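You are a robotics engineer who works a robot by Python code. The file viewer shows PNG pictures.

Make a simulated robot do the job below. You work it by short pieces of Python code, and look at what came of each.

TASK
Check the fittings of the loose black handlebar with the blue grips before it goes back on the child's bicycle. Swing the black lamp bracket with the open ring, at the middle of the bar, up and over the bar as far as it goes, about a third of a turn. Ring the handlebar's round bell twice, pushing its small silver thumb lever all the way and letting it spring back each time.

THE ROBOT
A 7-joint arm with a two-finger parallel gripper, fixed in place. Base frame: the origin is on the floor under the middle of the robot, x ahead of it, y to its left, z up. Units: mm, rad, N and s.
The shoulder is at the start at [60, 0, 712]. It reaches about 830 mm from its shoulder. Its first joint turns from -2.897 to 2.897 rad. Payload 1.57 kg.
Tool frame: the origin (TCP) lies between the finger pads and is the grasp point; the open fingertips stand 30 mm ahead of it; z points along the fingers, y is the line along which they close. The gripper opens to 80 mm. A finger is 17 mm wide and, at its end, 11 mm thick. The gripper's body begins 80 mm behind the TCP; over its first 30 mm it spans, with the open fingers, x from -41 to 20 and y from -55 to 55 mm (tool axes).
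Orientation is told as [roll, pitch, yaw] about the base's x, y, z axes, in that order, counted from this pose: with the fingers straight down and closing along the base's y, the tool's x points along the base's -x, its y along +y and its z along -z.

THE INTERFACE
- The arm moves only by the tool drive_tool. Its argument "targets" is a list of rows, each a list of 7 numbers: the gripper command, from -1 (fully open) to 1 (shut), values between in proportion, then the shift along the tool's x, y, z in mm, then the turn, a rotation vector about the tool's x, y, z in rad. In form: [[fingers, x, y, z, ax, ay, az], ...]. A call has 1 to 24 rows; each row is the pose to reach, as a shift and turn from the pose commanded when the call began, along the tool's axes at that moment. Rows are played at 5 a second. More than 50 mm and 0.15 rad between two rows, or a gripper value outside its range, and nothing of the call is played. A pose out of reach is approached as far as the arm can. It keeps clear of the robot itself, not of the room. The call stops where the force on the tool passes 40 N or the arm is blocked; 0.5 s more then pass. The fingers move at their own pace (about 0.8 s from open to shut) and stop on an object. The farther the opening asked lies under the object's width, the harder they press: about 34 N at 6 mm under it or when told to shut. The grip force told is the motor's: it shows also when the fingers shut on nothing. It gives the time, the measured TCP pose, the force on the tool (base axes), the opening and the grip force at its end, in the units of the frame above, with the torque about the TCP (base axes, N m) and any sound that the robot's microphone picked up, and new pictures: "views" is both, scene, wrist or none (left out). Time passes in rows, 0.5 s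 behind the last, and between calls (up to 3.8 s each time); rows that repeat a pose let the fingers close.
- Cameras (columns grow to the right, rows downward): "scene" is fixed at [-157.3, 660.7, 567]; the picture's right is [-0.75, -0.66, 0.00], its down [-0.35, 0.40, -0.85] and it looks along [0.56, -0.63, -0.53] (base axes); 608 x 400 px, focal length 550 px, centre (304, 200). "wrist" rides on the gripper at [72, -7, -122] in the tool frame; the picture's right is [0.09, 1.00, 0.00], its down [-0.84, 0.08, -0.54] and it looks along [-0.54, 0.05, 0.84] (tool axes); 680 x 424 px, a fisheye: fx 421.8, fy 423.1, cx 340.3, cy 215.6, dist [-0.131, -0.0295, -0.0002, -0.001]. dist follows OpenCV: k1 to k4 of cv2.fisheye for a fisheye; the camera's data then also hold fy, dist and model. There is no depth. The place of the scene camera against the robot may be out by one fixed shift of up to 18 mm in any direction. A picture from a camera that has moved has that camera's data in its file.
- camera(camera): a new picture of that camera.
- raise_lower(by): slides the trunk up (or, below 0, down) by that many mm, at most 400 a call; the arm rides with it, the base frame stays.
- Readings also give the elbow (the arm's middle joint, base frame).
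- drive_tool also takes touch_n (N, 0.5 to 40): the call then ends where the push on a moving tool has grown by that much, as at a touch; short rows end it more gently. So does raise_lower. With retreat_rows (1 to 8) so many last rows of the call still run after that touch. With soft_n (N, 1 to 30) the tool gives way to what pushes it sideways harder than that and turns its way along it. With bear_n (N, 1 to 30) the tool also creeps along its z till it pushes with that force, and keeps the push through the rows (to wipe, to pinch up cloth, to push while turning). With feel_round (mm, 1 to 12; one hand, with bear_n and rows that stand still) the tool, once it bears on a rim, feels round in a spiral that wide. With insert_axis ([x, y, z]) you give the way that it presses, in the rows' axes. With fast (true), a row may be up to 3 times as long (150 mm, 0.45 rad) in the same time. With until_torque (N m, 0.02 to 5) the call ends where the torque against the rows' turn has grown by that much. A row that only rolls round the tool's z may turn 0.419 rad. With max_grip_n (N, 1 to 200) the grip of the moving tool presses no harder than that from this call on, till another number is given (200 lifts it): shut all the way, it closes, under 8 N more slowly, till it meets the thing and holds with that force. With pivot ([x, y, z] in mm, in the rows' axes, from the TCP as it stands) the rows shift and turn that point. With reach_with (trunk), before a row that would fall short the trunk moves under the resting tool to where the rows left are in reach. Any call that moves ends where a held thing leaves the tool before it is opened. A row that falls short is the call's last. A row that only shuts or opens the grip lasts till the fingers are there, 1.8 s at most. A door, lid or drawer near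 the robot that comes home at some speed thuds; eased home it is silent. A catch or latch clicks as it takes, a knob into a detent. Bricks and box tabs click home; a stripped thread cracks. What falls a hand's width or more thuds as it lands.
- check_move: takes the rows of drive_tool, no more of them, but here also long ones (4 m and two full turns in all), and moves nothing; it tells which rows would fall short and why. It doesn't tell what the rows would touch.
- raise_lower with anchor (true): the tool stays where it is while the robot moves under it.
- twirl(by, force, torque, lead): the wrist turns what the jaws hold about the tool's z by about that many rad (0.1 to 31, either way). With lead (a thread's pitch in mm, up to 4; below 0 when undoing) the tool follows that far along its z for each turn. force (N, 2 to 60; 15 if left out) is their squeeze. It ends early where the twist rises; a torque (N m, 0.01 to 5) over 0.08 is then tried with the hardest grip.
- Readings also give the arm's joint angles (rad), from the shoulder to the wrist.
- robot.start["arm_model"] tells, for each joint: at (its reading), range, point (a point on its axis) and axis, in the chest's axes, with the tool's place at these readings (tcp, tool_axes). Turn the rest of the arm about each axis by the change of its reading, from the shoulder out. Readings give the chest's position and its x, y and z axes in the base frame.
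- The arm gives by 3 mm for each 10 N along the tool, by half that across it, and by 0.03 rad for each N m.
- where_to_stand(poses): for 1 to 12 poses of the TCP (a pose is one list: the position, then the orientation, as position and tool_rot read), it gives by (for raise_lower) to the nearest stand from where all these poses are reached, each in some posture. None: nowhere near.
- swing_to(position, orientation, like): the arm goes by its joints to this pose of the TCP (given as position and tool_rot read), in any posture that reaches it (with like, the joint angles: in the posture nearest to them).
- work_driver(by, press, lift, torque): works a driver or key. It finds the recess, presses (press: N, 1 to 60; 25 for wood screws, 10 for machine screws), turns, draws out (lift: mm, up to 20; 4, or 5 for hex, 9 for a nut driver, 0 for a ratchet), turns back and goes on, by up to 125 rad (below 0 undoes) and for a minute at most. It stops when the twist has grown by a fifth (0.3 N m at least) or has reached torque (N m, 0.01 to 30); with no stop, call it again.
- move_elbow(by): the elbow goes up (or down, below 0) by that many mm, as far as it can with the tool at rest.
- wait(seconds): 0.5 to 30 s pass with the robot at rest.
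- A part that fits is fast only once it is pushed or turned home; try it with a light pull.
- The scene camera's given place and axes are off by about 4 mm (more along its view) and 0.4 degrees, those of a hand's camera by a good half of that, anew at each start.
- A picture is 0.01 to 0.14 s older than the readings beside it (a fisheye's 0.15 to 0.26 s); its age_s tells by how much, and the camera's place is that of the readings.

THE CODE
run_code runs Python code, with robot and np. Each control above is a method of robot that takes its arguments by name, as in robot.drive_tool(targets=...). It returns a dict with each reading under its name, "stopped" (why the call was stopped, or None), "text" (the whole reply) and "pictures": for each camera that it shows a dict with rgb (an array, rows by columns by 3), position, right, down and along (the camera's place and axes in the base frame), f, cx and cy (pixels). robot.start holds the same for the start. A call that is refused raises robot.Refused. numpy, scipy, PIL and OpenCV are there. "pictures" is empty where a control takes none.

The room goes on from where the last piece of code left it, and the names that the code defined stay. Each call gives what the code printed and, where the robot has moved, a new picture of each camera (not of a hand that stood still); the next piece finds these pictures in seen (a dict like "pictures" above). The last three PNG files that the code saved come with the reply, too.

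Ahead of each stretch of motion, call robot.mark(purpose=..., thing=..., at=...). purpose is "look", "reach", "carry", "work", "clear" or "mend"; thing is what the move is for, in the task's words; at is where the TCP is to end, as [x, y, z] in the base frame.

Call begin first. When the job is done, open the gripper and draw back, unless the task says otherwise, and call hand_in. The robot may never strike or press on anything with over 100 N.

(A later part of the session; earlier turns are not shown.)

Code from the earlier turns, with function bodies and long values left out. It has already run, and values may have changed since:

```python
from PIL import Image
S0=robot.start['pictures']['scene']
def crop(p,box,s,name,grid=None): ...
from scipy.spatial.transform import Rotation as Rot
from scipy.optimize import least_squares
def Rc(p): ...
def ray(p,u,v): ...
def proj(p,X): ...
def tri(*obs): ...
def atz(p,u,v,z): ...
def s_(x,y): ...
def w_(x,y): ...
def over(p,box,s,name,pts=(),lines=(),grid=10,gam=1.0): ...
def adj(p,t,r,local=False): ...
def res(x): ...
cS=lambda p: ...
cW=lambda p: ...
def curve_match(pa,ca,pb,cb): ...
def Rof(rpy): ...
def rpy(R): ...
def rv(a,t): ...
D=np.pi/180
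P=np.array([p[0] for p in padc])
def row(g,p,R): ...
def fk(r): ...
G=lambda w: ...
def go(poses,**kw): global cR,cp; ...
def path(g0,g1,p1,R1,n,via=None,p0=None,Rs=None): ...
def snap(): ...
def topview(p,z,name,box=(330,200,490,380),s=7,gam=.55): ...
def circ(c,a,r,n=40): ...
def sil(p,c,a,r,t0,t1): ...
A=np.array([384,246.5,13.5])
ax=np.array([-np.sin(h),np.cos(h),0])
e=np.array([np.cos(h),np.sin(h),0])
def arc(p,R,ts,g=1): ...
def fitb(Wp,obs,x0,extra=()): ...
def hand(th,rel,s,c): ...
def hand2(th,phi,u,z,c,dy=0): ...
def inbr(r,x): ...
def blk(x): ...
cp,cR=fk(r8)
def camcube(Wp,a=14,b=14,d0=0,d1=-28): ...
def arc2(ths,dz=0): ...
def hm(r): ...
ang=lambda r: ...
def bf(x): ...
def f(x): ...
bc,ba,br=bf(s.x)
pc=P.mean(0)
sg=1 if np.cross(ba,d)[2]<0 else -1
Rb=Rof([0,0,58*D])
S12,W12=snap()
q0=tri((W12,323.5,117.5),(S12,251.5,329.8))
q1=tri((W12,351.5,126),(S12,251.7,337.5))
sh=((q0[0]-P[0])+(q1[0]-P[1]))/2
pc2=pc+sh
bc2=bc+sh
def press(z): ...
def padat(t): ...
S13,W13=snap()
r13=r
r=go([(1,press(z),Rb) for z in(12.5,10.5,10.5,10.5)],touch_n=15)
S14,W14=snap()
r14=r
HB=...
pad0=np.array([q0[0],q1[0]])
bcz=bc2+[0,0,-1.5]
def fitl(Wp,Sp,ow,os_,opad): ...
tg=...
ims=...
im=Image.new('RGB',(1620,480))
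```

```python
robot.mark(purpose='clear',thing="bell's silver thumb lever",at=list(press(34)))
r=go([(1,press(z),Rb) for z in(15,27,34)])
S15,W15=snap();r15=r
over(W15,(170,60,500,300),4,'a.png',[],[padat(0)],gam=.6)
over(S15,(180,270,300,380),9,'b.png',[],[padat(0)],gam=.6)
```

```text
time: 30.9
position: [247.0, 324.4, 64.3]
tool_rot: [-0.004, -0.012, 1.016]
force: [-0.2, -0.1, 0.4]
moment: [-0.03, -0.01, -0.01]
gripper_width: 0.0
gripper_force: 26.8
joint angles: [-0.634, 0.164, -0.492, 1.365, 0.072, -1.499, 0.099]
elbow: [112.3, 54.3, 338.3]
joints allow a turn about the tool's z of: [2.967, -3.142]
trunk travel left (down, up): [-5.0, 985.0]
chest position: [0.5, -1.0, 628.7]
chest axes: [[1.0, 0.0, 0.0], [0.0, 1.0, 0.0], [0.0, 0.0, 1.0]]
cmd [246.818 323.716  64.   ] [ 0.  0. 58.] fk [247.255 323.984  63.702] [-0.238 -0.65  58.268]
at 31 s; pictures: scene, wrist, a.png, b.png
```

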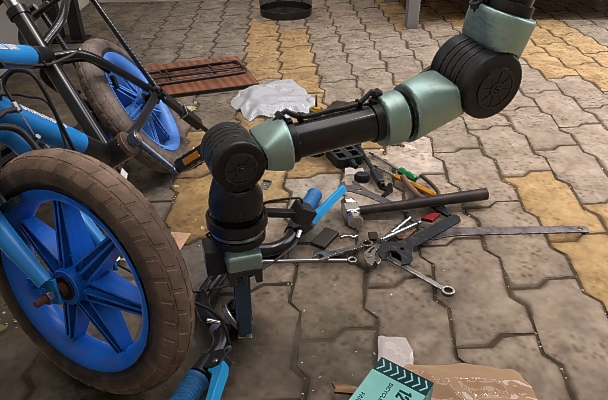

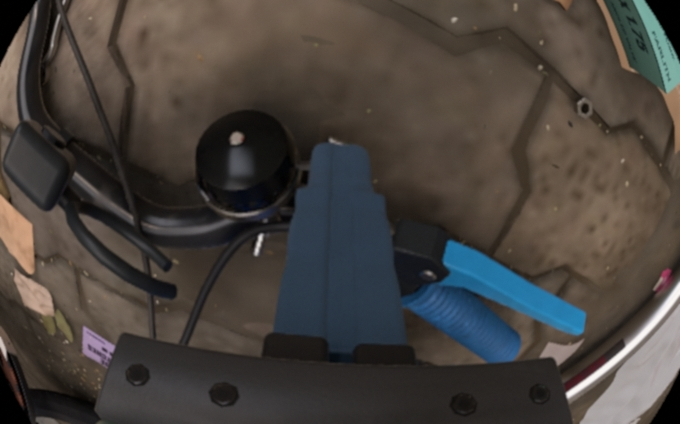

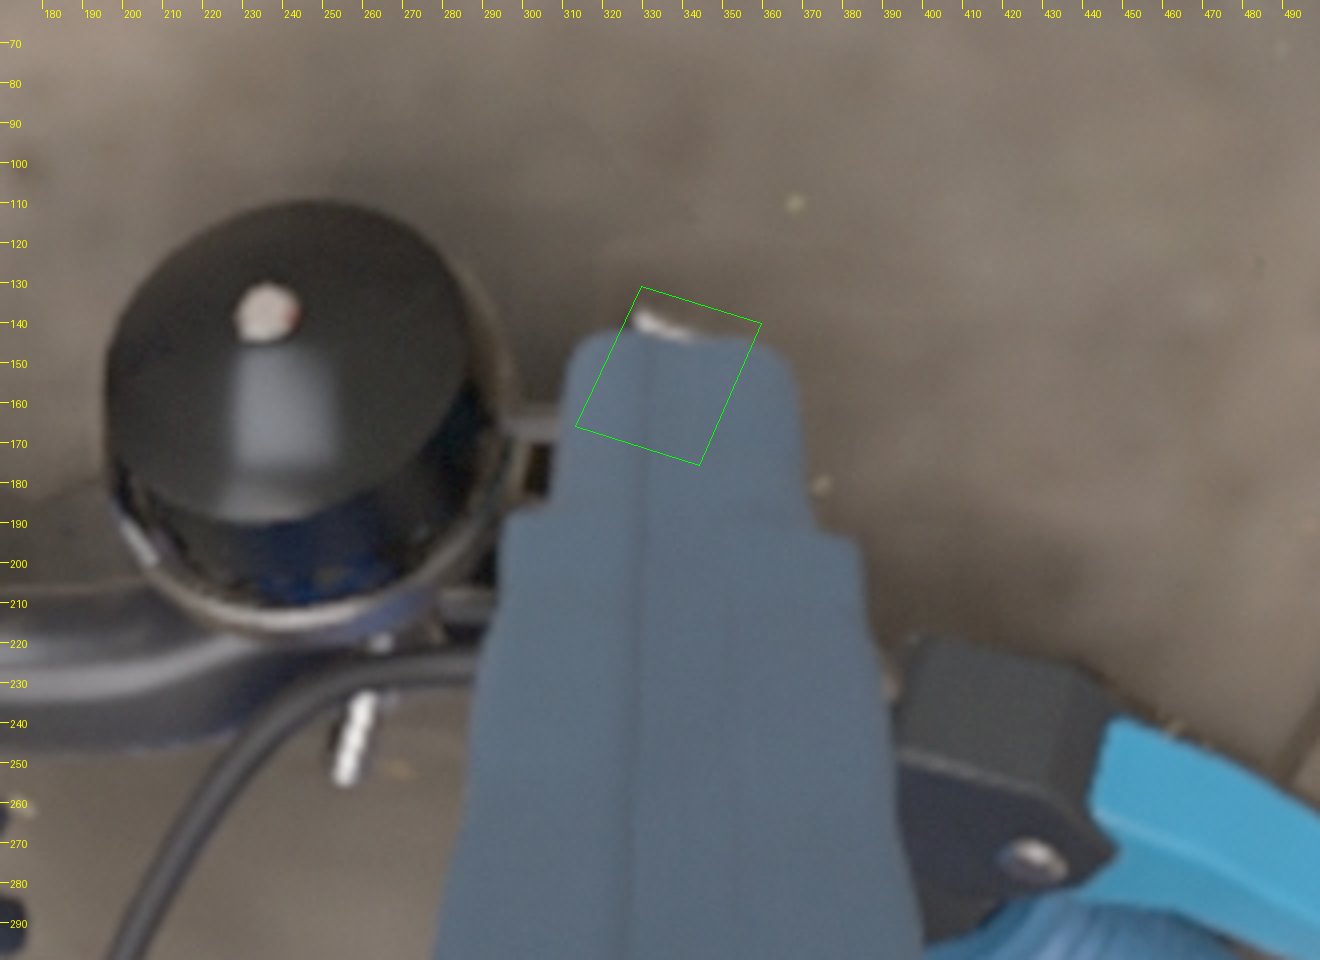

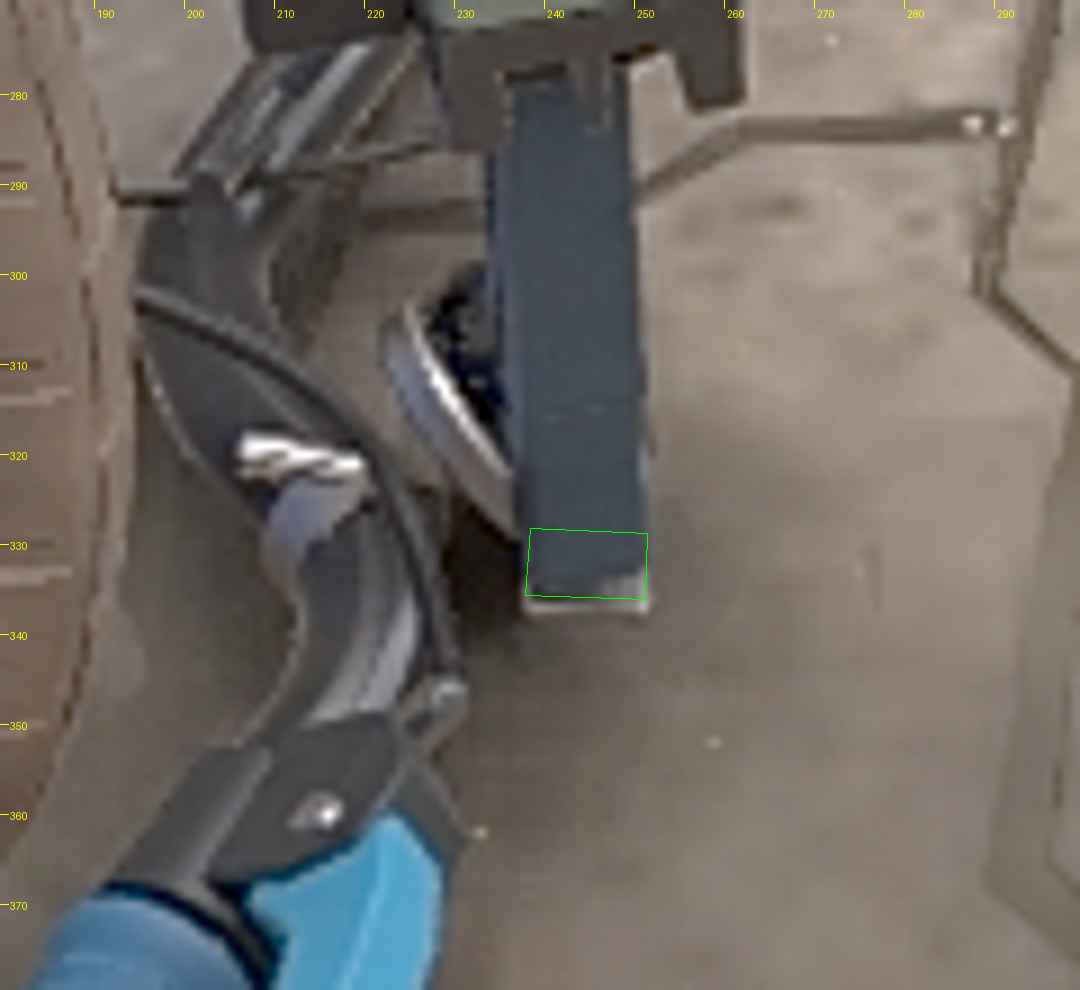

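```python
pe=press(11.5)+[0,0,-1.5]+.7*Rb[:,1]
robot.mark(purpose='work',thing="bell's silver thumb lever",at=list(pe))
r=go([(1,press(z)+.7*Rb[:,1],Rb) for z in(28,23,18,14)]+[(1,pe,Rb)]*3,touch_n=15)
S16,W16=snap();r16=r
over(W16,(170,60,500,300),4,'a.png',[],[],gam=.6)
over(S16,(180,270,300,380),9,'b.png',[],[],gam=.6)
ims=[Image.fromarray((255*(w['rgb']/255.)**.5).astype(np.uint8)).crop((275,105,365,185)).resize((540,480),Image.BICUBIC) for w in(W13,W14,W16)]
im=Image.new('RGB',(1620,480));[im.paste(a,(540*i,0)) for i,a in enumerate(ims)];im.save('c.png')
```

```text
time: 32.6
position: [243.7, 315.3, 42.5]
tool_rot: [-0.004, -0.017, 1.018]
force: [-0.3, 1.3, 3.7]
mean force: [-0.68, 1.78, 4.5]
moment: [0.03, -0.05, 0.01]
gripper_width: 0.0
gripper_force: 26.4
joint angles: [-0.625, 0.14, -0.49, 1.316, 0.061, -1.426, 0.087]
elbow: [108.6, 51.2, 335.5]
joints allow a turn about the tool's z of: [2.967, -3.142]
trunk travel left (down, up): [-5.0, 985.0]
chest position: [0.4, -1.1, 628.7]
chest axes: [[1.0, 0.0, 0.0002], [0.0, 1.0, 0.0003], [-0.0002, -0.0003, 1.0]]
heard: thud
cmd [242.091 314.642  40.   ] [ 0.  0. 58.] fk [243.826 314.623  41.258] [-0.226 -0.816 58.208]
at 33 s; pictures: scene, wrist, a.png, b.png, c.png
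```

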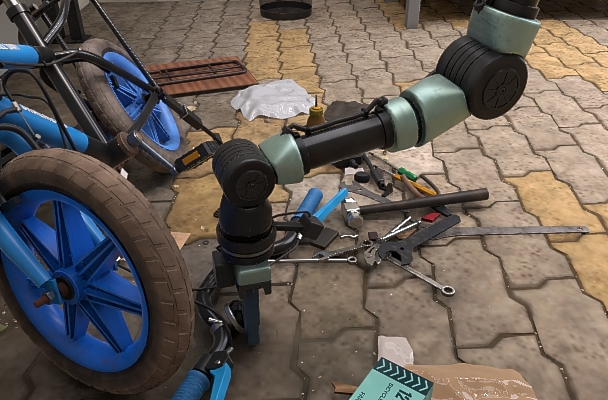

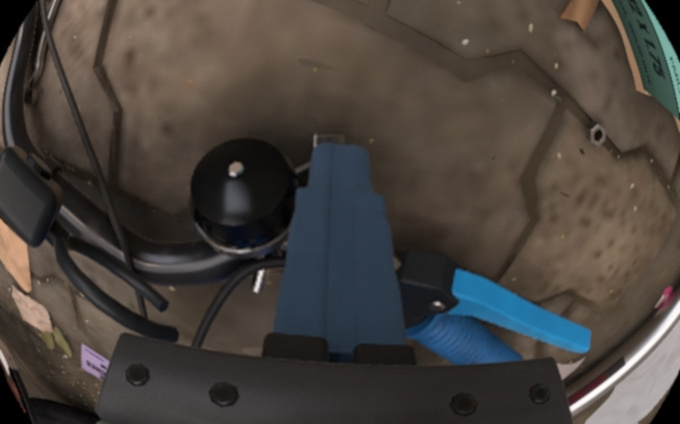

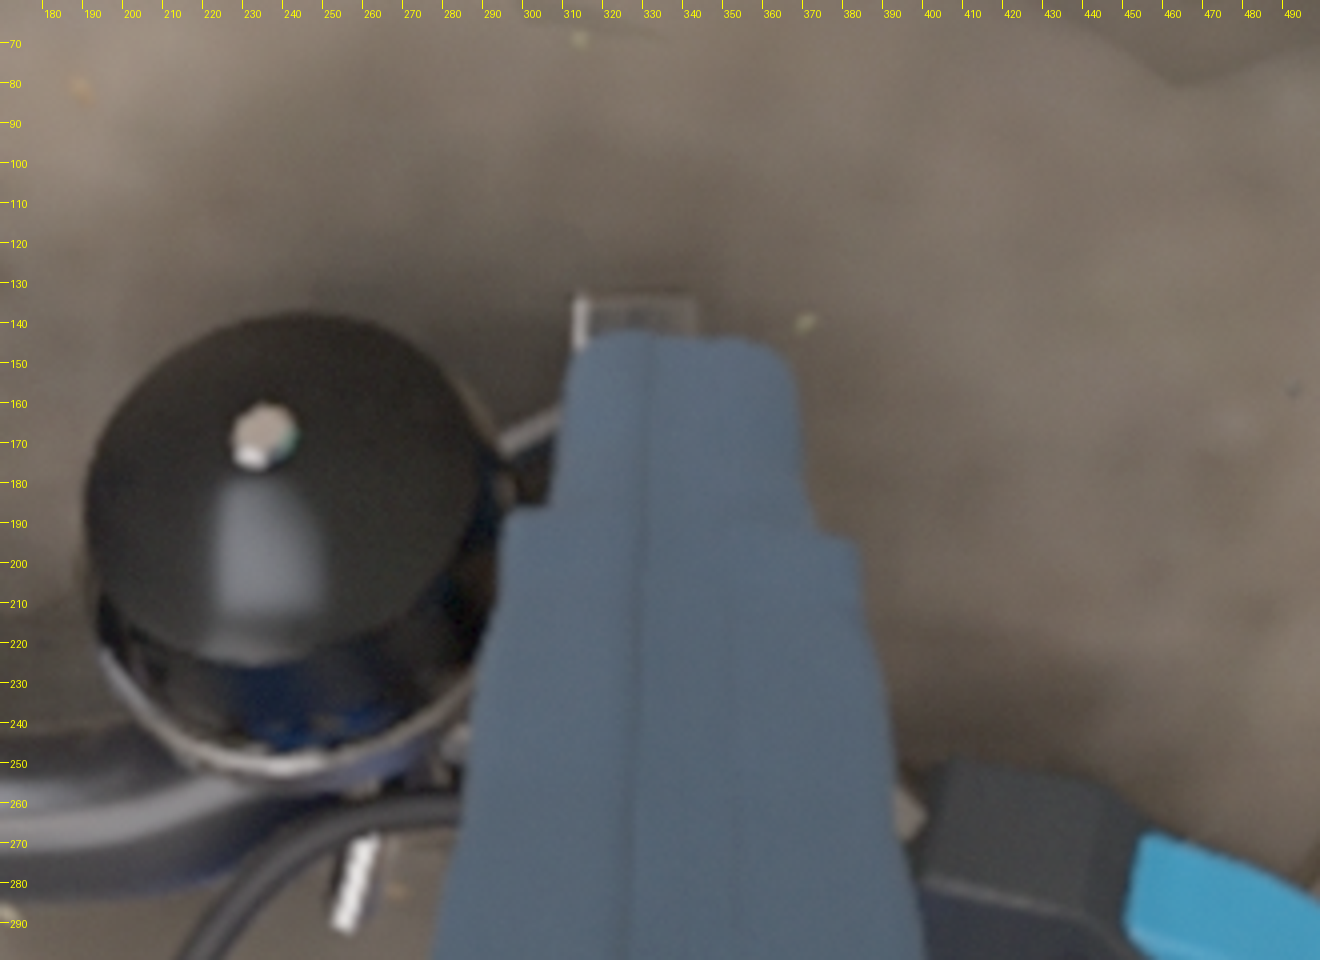

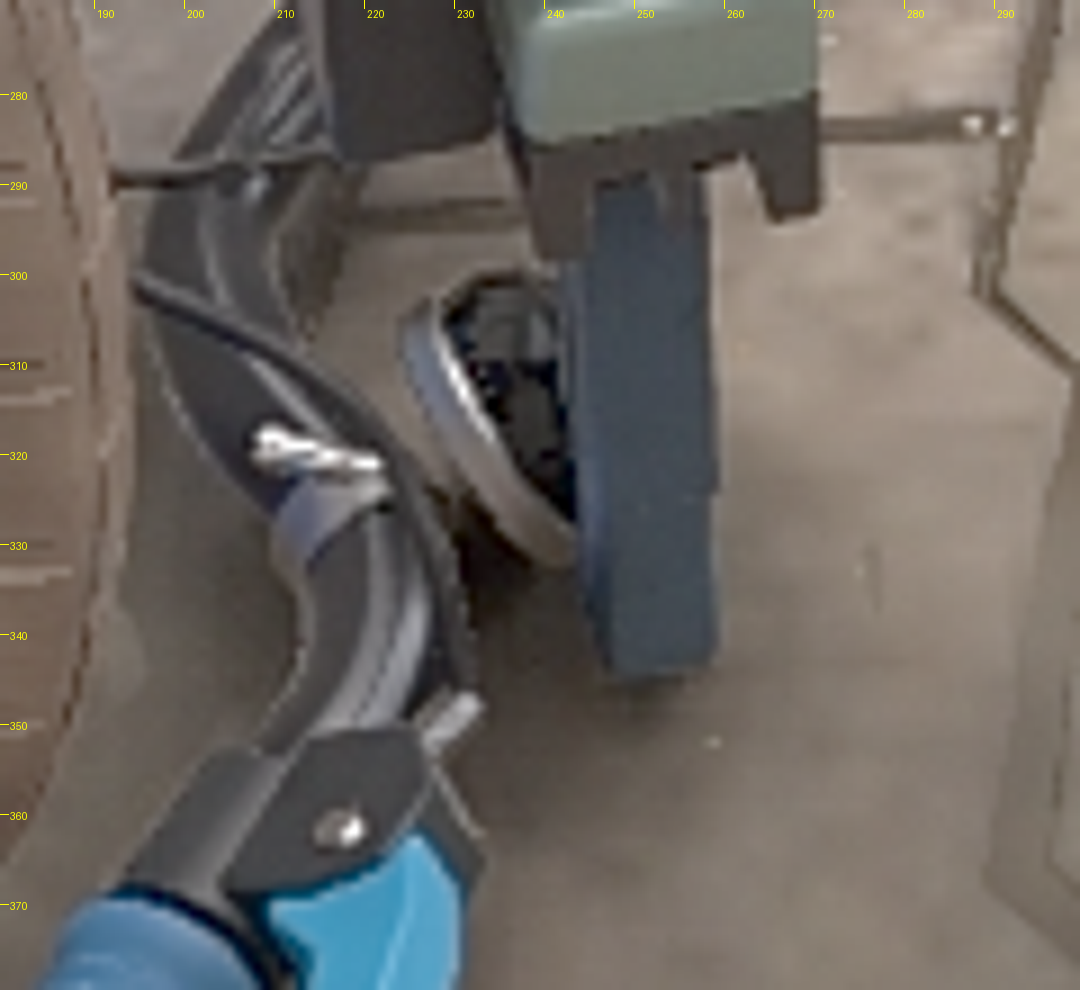

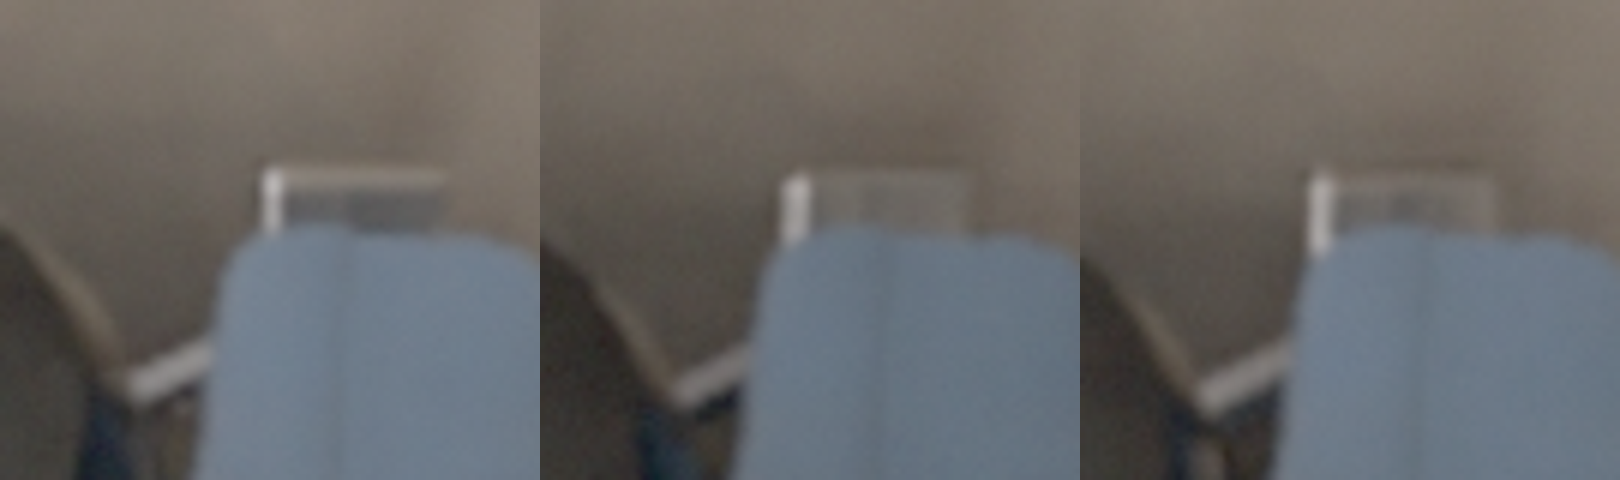

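```python
pe2=pe-2.3*ax+[0,0,1.2]
robot.mark(purpose='work',thing="bell's silver thumb lever",at=list(pe2))
r=go([(1,pe2,Rb)]*3)
S17,W17=snap();r17=r
print('tangential',[round(-np.array(q['mean force'])@tg,2) for q in(r13,r14,r16,r17)])
over(W17,(170,60,500,300),4,'a.png',[],[],gam=.6)
over(S17,(180,270,300,380),9,'b.png',[],[],gam=.6)
```

```text
time: 33.3
position: [243.9, 312.0, 43.3]
tool_rot: [-0.004, -0.015, 1.018]
force: [-0.1, 1.4, 1.7]
mean force: [-0.37, 1.52, 2.59]
moment: [0.04, -0.03, 0.06]
gripper_width: 0.0
gripper_force: 26.5
joint angles: [-0.62, 0.131, -0.487, 1.328, 0.058, -1.433, 0.079]
elbow: [102.0, 51.9, 337.1]
joints allow a turn about the tool's z of: [2.967, -3.142]
trunk travel left (down, up): [-5.0, 985.0]
chest position: [0.5, -1.1, 628.7]
chest axes: [[1.0, 0.0, 0.0001], [0.0, 1.0, 0.0002], [-0.0001, -0.0002, 1.0]]
cmd [242.934 312.502  41.2  ] [ 0.  0. 58.] fk [243.144 311.814  41.866] [-0.153 -0.645 58.272]
tangential [np.float64(0.78), np.float64(3.77), np.float64(4.58), np.float64(2.96)]
at 33 s; pictures: scene, wrist, a.png, b.png
```

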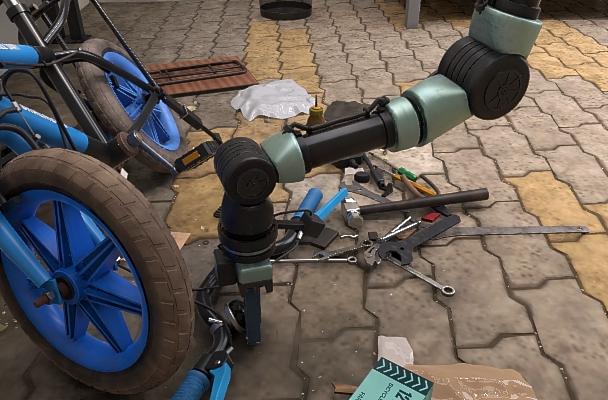

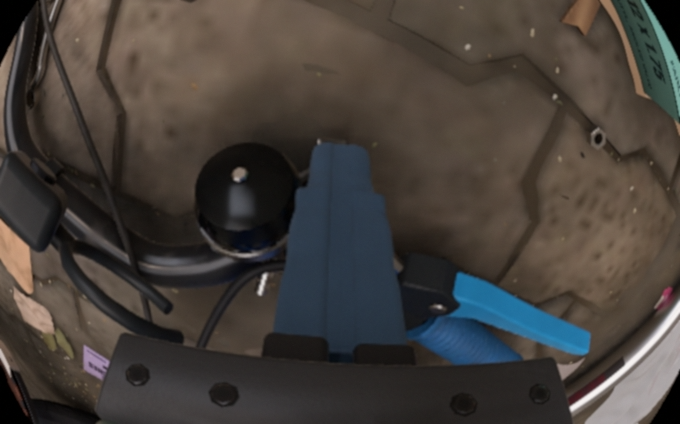

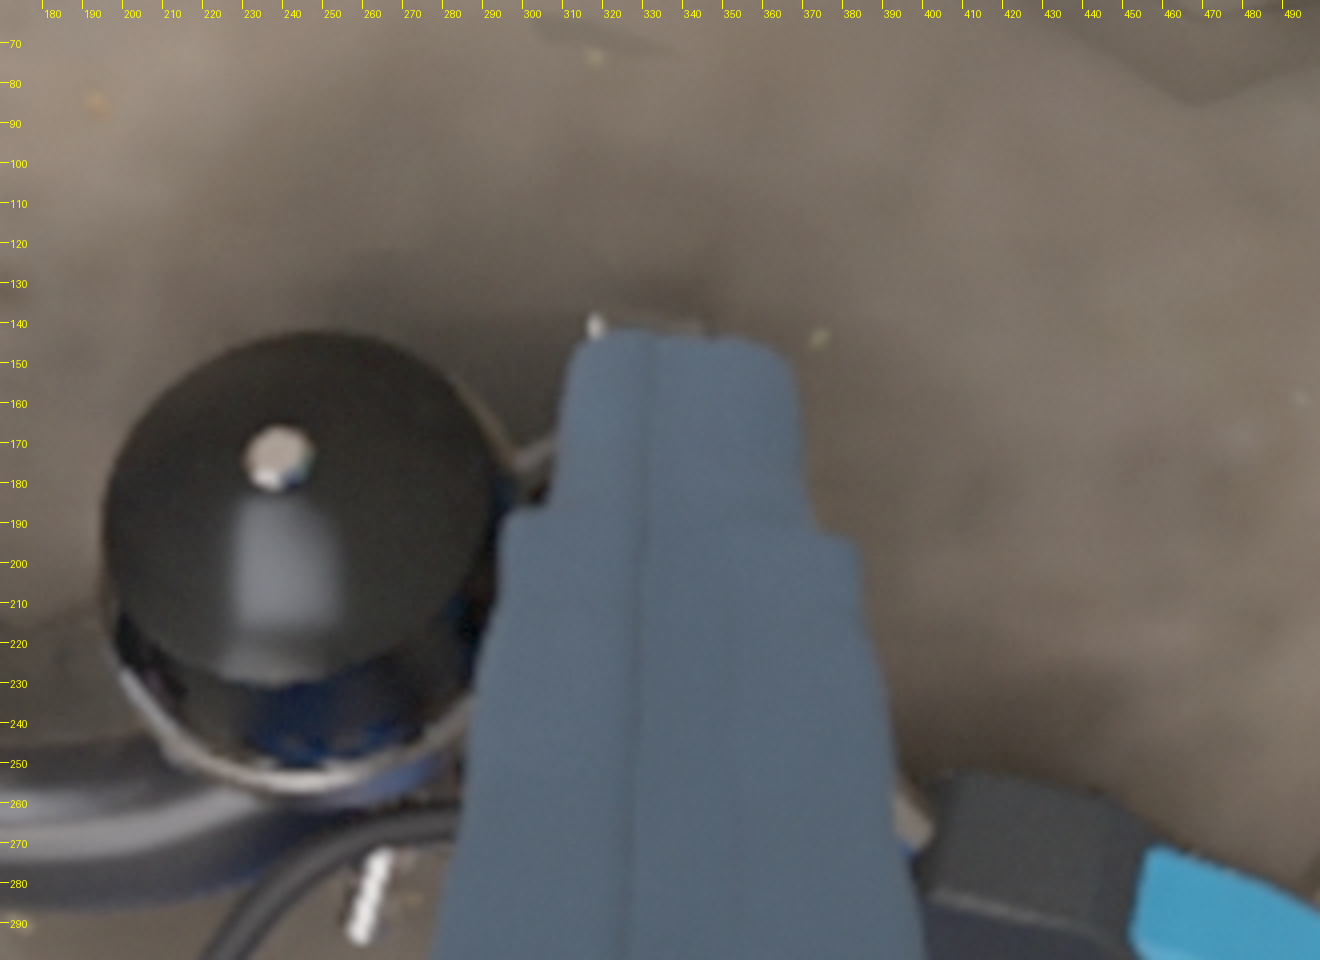

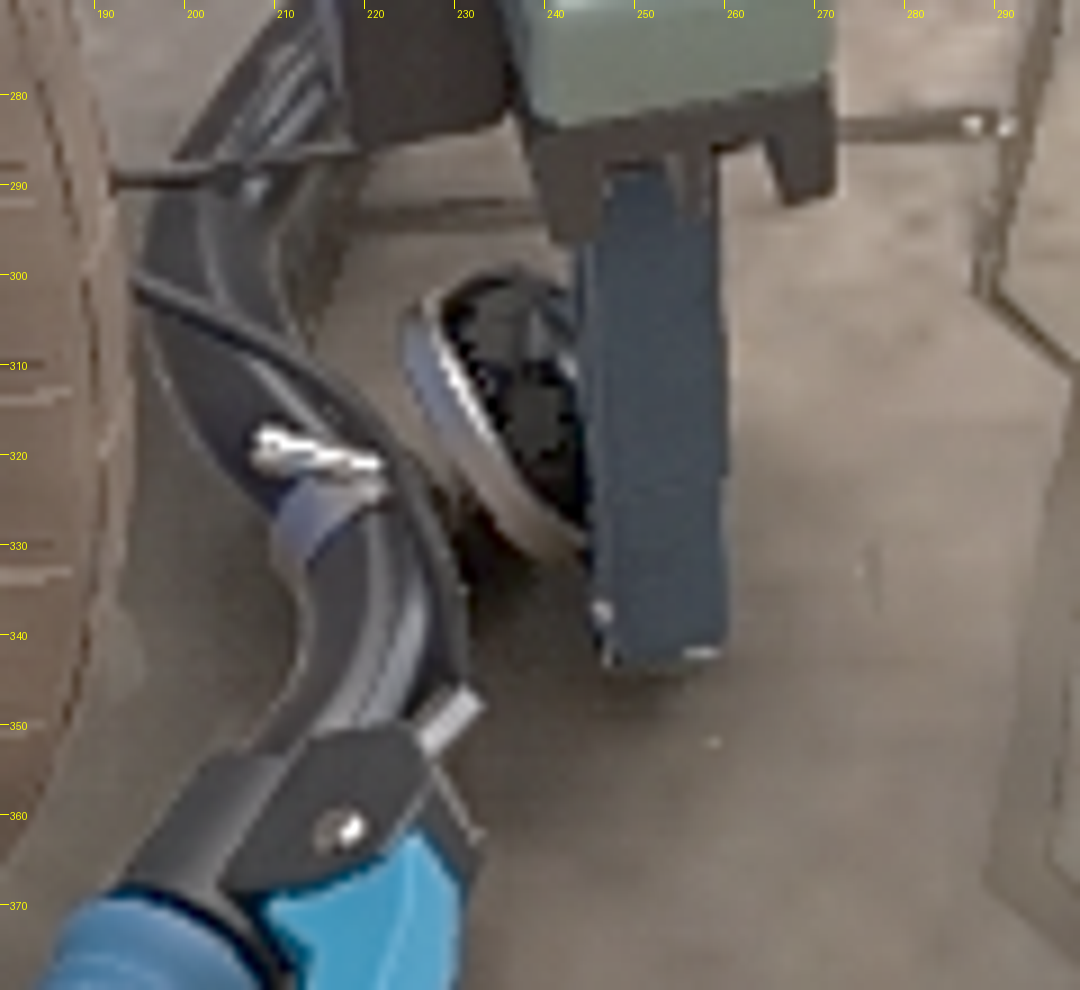

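```python
print('floor speck',tri((W17,374.3,144),(S17,258.8,352)),tri((W16,371,140),(S16,258.8,352)),tri((W12,360,94.5),(S12,258.8,352)))
print('outer front corner',tri((W17,346,139),(S17,259.5,342)))
print('rest corner',q1)
fitl(W16,S16,{'nut':(235.5,168.3),'screw':(255.5,290),'piv':(437,305.5),'lev':(455.5,267.5),'rout':(175,334)},{'screw':(209.3,318.3),'piv':(217.3,361.7),'lev':(225.5,362.3)},[(313.5,133.5),(344,133)])
for t,ro in((22,0),(23,5),(25,5)):
    c=(P-bc)@rv(ba,sg*t*D).T+bc2+[0,0,-1];o=A-68*e;o[2]=0;c=(c-o)@rv(ax,-ro*D).T+o;print(t,ro,c[:,2],proj(S17,c).ravel())
acc=np.mean([robot.camera(camera='scene')['pictures']['scene']['rgb'].astype(float) for i in range(6)],0)
Sx=dict(S17);Sx['rgb']=np.clip(acc*1.6,0,255).astype(np.uint8)
over(Sx,(225,315,275,360),22,'a.png',gam=.7,grid=5)
```

```text
floor speck (array([229.101, 316.672,  -2.165]), [0.8, 0.8]) (array([229.272, 317.326,  -1.39 ]), [0.1, 0.1]) (array([229.79 , 317.125,  -1.837]), [0.1, 0.1])
outer front corner (array([237.732, 307.063,   3.032]), [0.4, 0.4])
rest corner (array([237.148, 321.636,  23.778]), [0.4, 0.4])
bar roll 8.762968783788637 lever 25.2141032835068 rms 2.456994997158977
22 0 [14.308 10.175 12.203 15.861] [256.7   331.329 258.693 340.087 245.867 341.549 243.813 332.41 ]
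23 5 [10.412  5.49   8.732 13.258] [257.725 333.375 259.553 342.417 246.916 343.4   244.974 333.918]
25 5 [ 9.528  4.254  7.491 12.402] [258.033 333.363 260.01  342.462 247.468 343.668 245.35  334.104]
at 33 s; pictures: a.png
```

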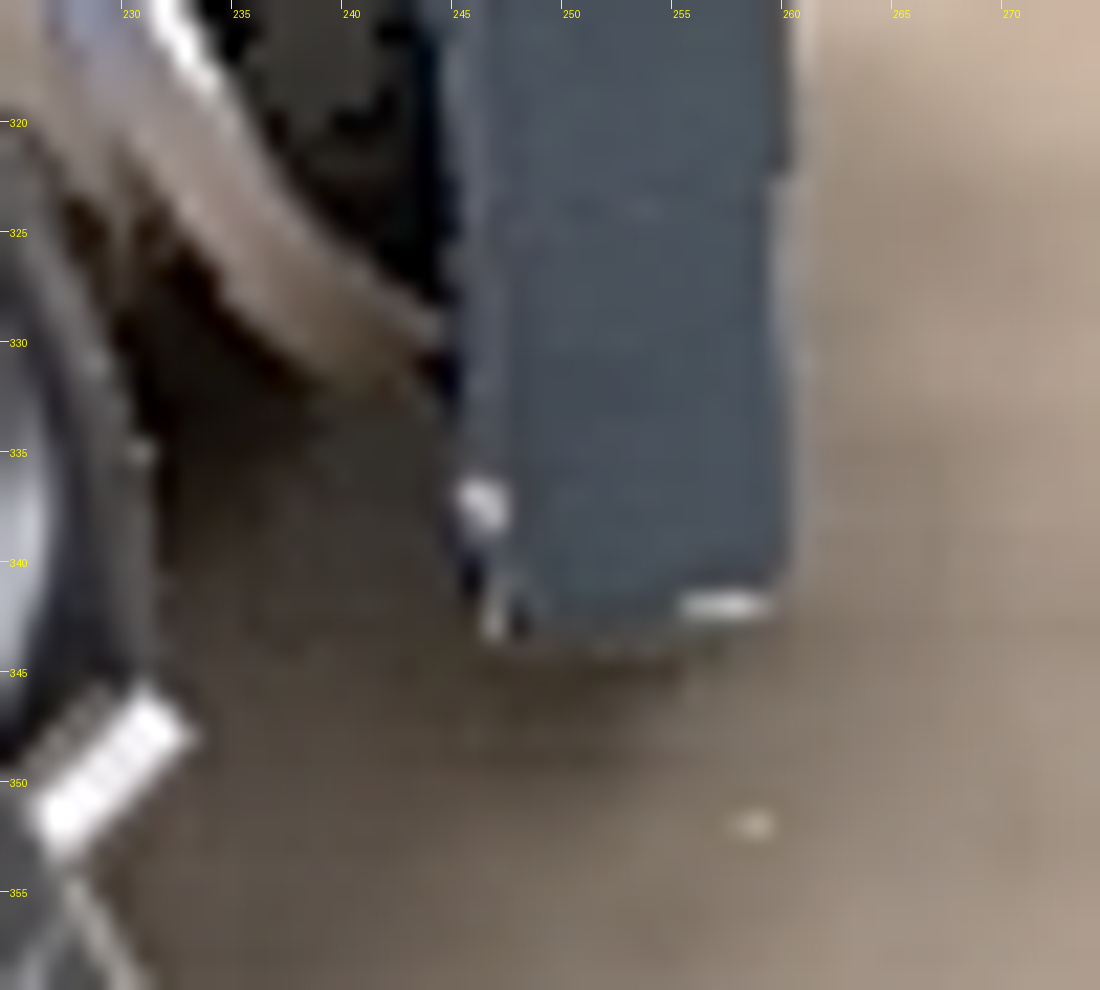

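```python
pe3=pe2+[0,0,1.6]-1.9*ax
robot.mark(purpose='work',thing="bell's silver thumb lever",at=list(pe3))
r=go([(1,pe2+[0,0,1.6]-.4*ax,Rb)]+[(1,pe3,Rb)]*3)
S18,W18=snap();r18=r
print('tangential',[round(-np.array(q['mean force'])@tg,2) for q in(r13,r14,r16,r17,r18)])
over(W18,(170,60,500,345),4,'a.png',[],[],gam=.6)
over(S18,(180,270,300,380),9,'b.png',[],[],gam=.6)
ims=[Image.fromarray((255*(w['rgb']/255.)**.5).astype(np.uint8)).crop((275,105,365,195)).resize((540,540),Image.BICUBIC) for w in(W13,W17,W18)]
im=Image.new('RGB',(1620,540));[im.paste(a,(540*i,0)) for i,a in enumerate(ims)];im.save('c.png')
```

```text
time: 34.3
position: [244.5, 310.3, 44.6]
tool_rot: [-0.005, -0.011, 1.016]
force: [-2.2, 1.6, 3.0]
mean force: [-0.58, 1.85, 1.99]
moment: [0.06, 0.04, 0.01]
gripper_width: 0.0
gripper_force: 26.5
joint angles: [-0.616, 0.129, -0.485, 1.335, 0.058, -1.438, 0.073]
elbow: [105.9, 47.0, 337.3]
joints allow a turn about the tool's z of: [2.967, -3.142]
trunk travel left (down, up): [-5.0, 985.0]
chest position: [0.5, -1.1, 628.7]
chest axes: [[1.0, 0.0, 0.0001], [0.0, 1.0, 0.0002], [-0.0001, -0.0002, 1.0]]
cmd [243.63  310.734  42.8  ] [ 0.  0. 58.] fk [244.262 311.039  43.303] [-0.087 -0.658 58.296]
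tangential [np.float64(0.78), np.float64(3.77), np.float64(4.58), np.float64(2.96), np.float64(2.76)]
at 34 s; pictures: scene, wrist, a.png, b.png, c.png
```

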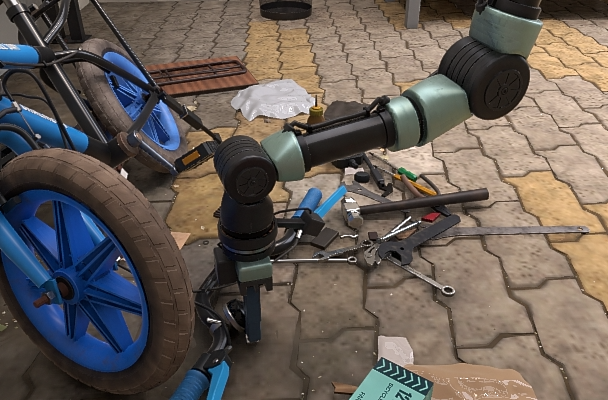

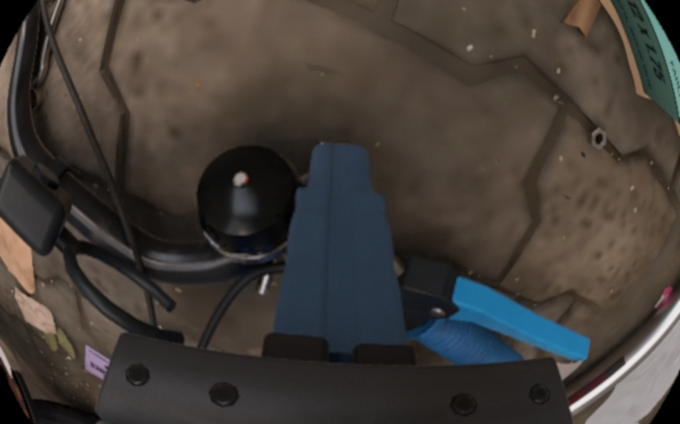

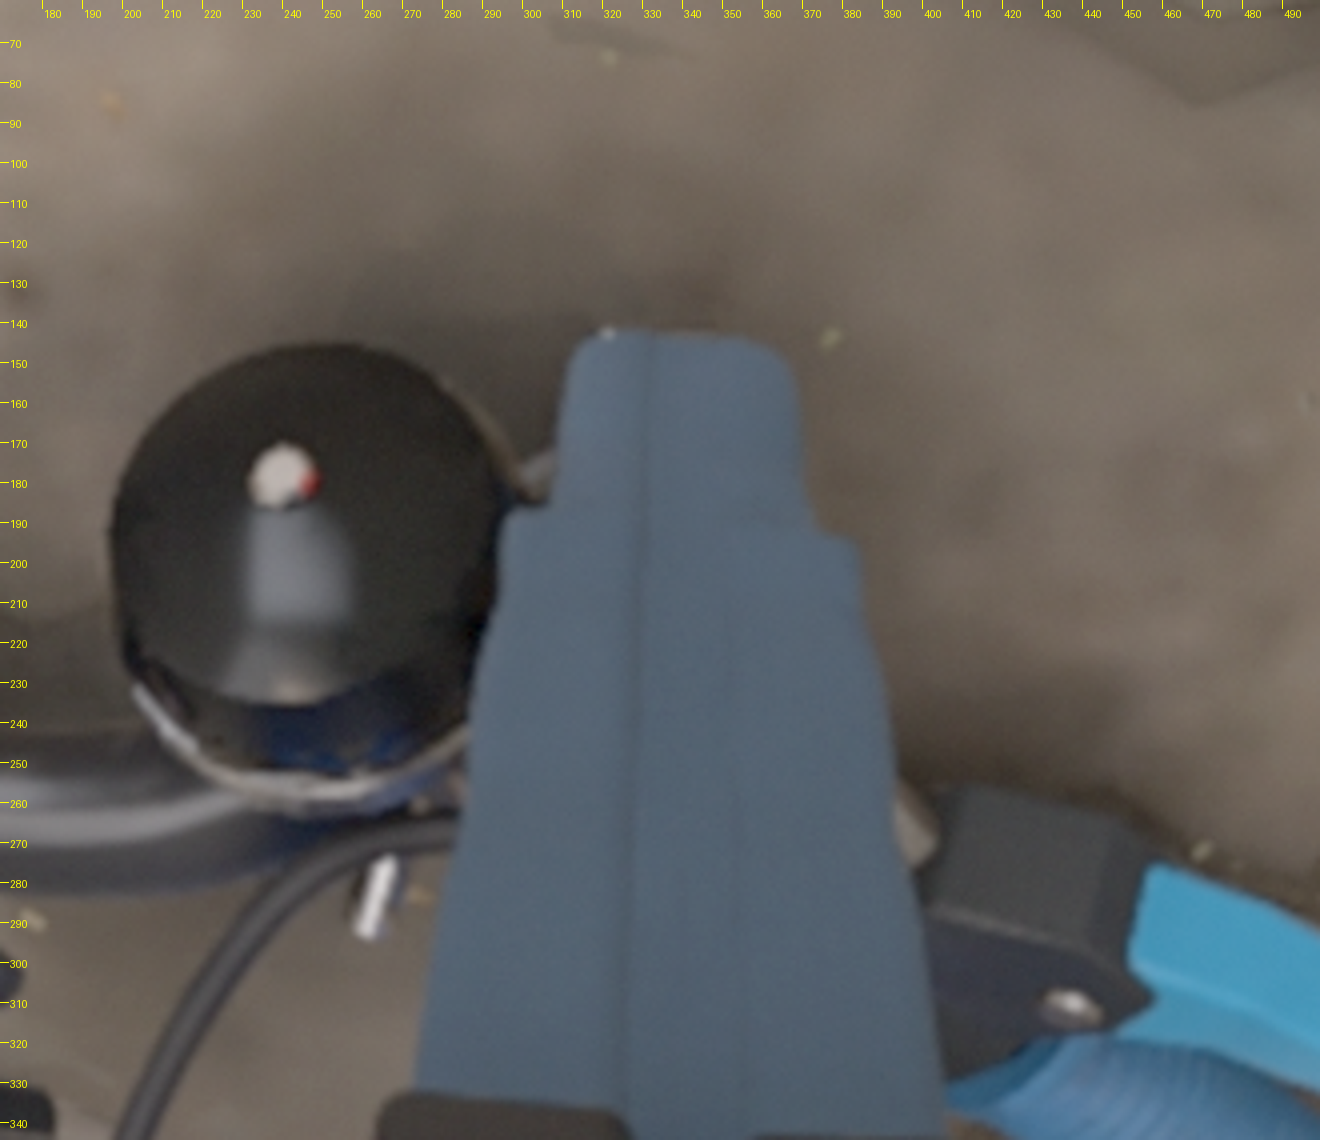

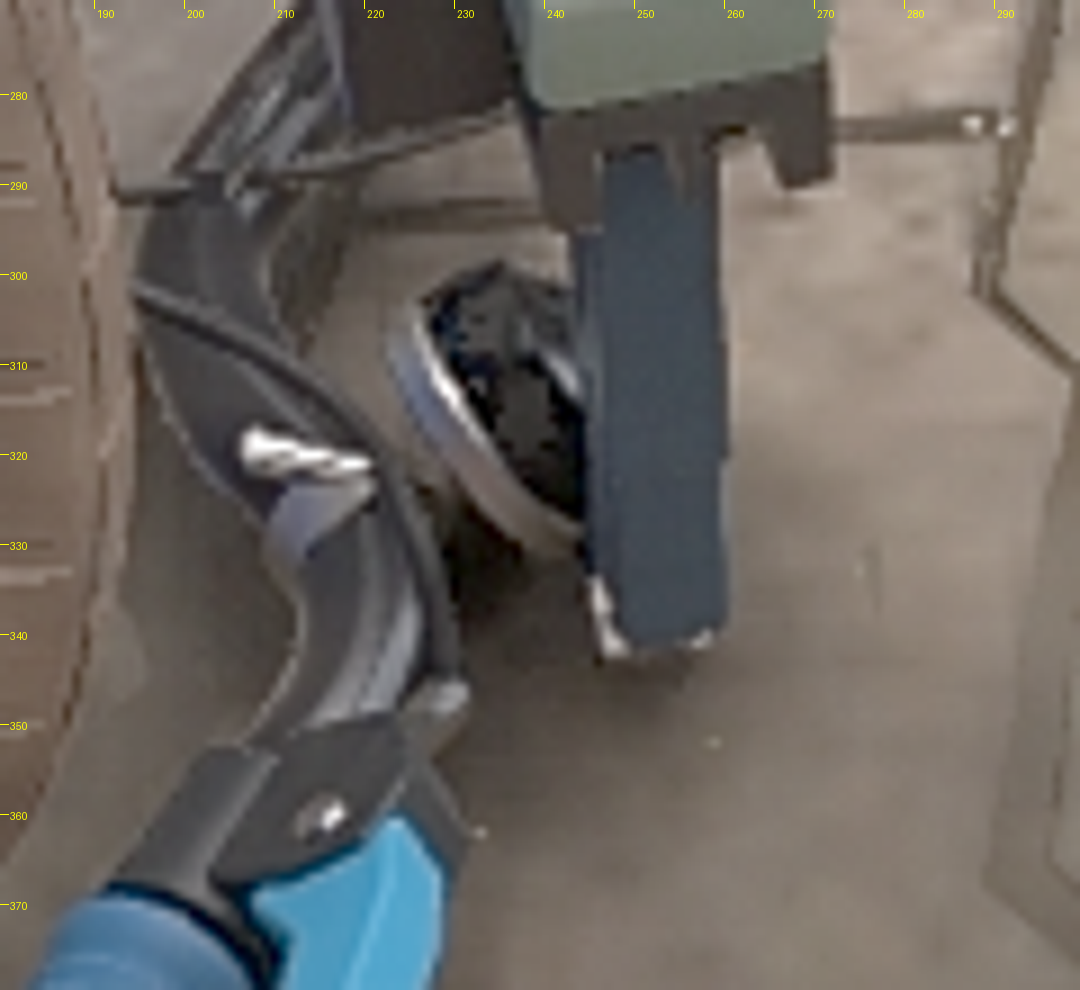

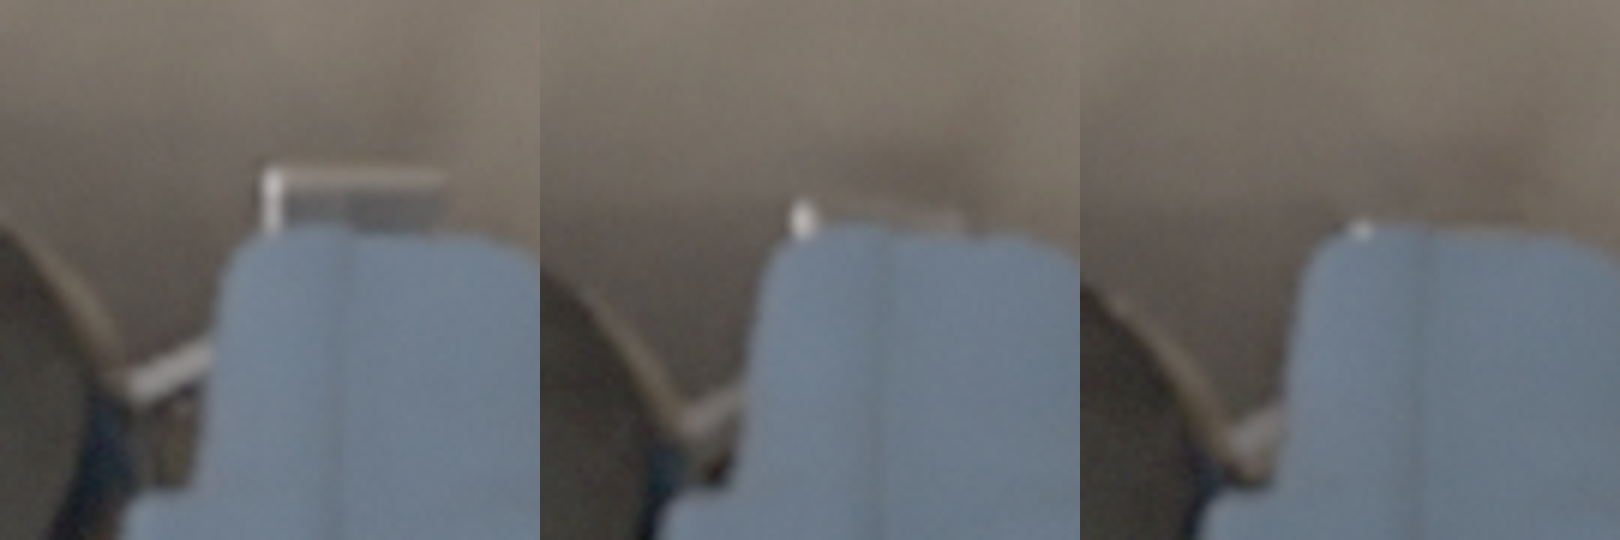

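```python
fitl(W18,S18,{'nut':(240.5,178.5),'screw':(261.5,291.5),'piv':(437.5,311),'lev':(457.5,275.5),'rout':(181,338)},{'screw':(207.8,318.7),'piv':(215,360.3),'lev':(223.3,360.3)},[(321.5,141.5),(351,140.5)])
pend=np.array([220,275,185.])
robot.mark(purpose='clear',thing="bell's silver thumb lever",at=list(pend))
ps=[(1,cp+[0,2.5,4],Rb),(1,cp+[-1,7,16],Rb),(1,cp+[-3,6,36],Rb),(1,cp+[-6,0,60],Rb)]
ps+=[(g,ps[3][1]+(pend-ps[3][1])*s,Rb) for g,s in((.4,.33),(-.2,.63),(-.8,.87),(-1,1))]
r=go(ps)
S19,W19=snap()
over(W19,(170,120,520,380),4,'a.png',[],[padat(0)],gam=.6)
over(S19,(160,180,360,400),5,'b.png',[],[padat(0)],gam=.6)
im=Image.new('RGB',(1216,800));im.paste(Image.blend(Image.fromarray(S0['rgb']),Image.fromarray(S19['rgb']),.5).resize((1216,800),Image.BICUBIC));im.save('c.png')
```

```text
bar roll 4.078909963627716 lever 24.557996139999645 rms 2.580309577399712
time: 36.4
position: [220.7, 272.9, 185.2]
tool_rot: [-0.006, -0.009, 1.016]
force: [0.0, 1.0, -0.1]
moment: [-0.03, 0.0, 0.03]
gripper_width: 80.2
gripper_force: 0.1
joint angles: [-0.572, -0.024, -0.463, 1.965, -0.017, -1.932, 0.012]
elbow: [69.4, 22.4, 328.8]
joints allow a turn about the tool's z of: [2.967, -2.967]
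trunk travel left (down, up): [-5.0, 985.0]
chest position: [0.5, -1.0, 628.7]
chest axes: [[1.0, 0.0, 0.0], [0.0, 1.0, 0.0], [0.0, 0.0, 1.0]]
cmd [220. 275. 185.] [ 0.  0. 58.] fk [220.741 272.907 184.223] [-0.282 -0.655 58.251]
at 36 s; pictures: scene, wrist, a.png, b.png, c.png
```

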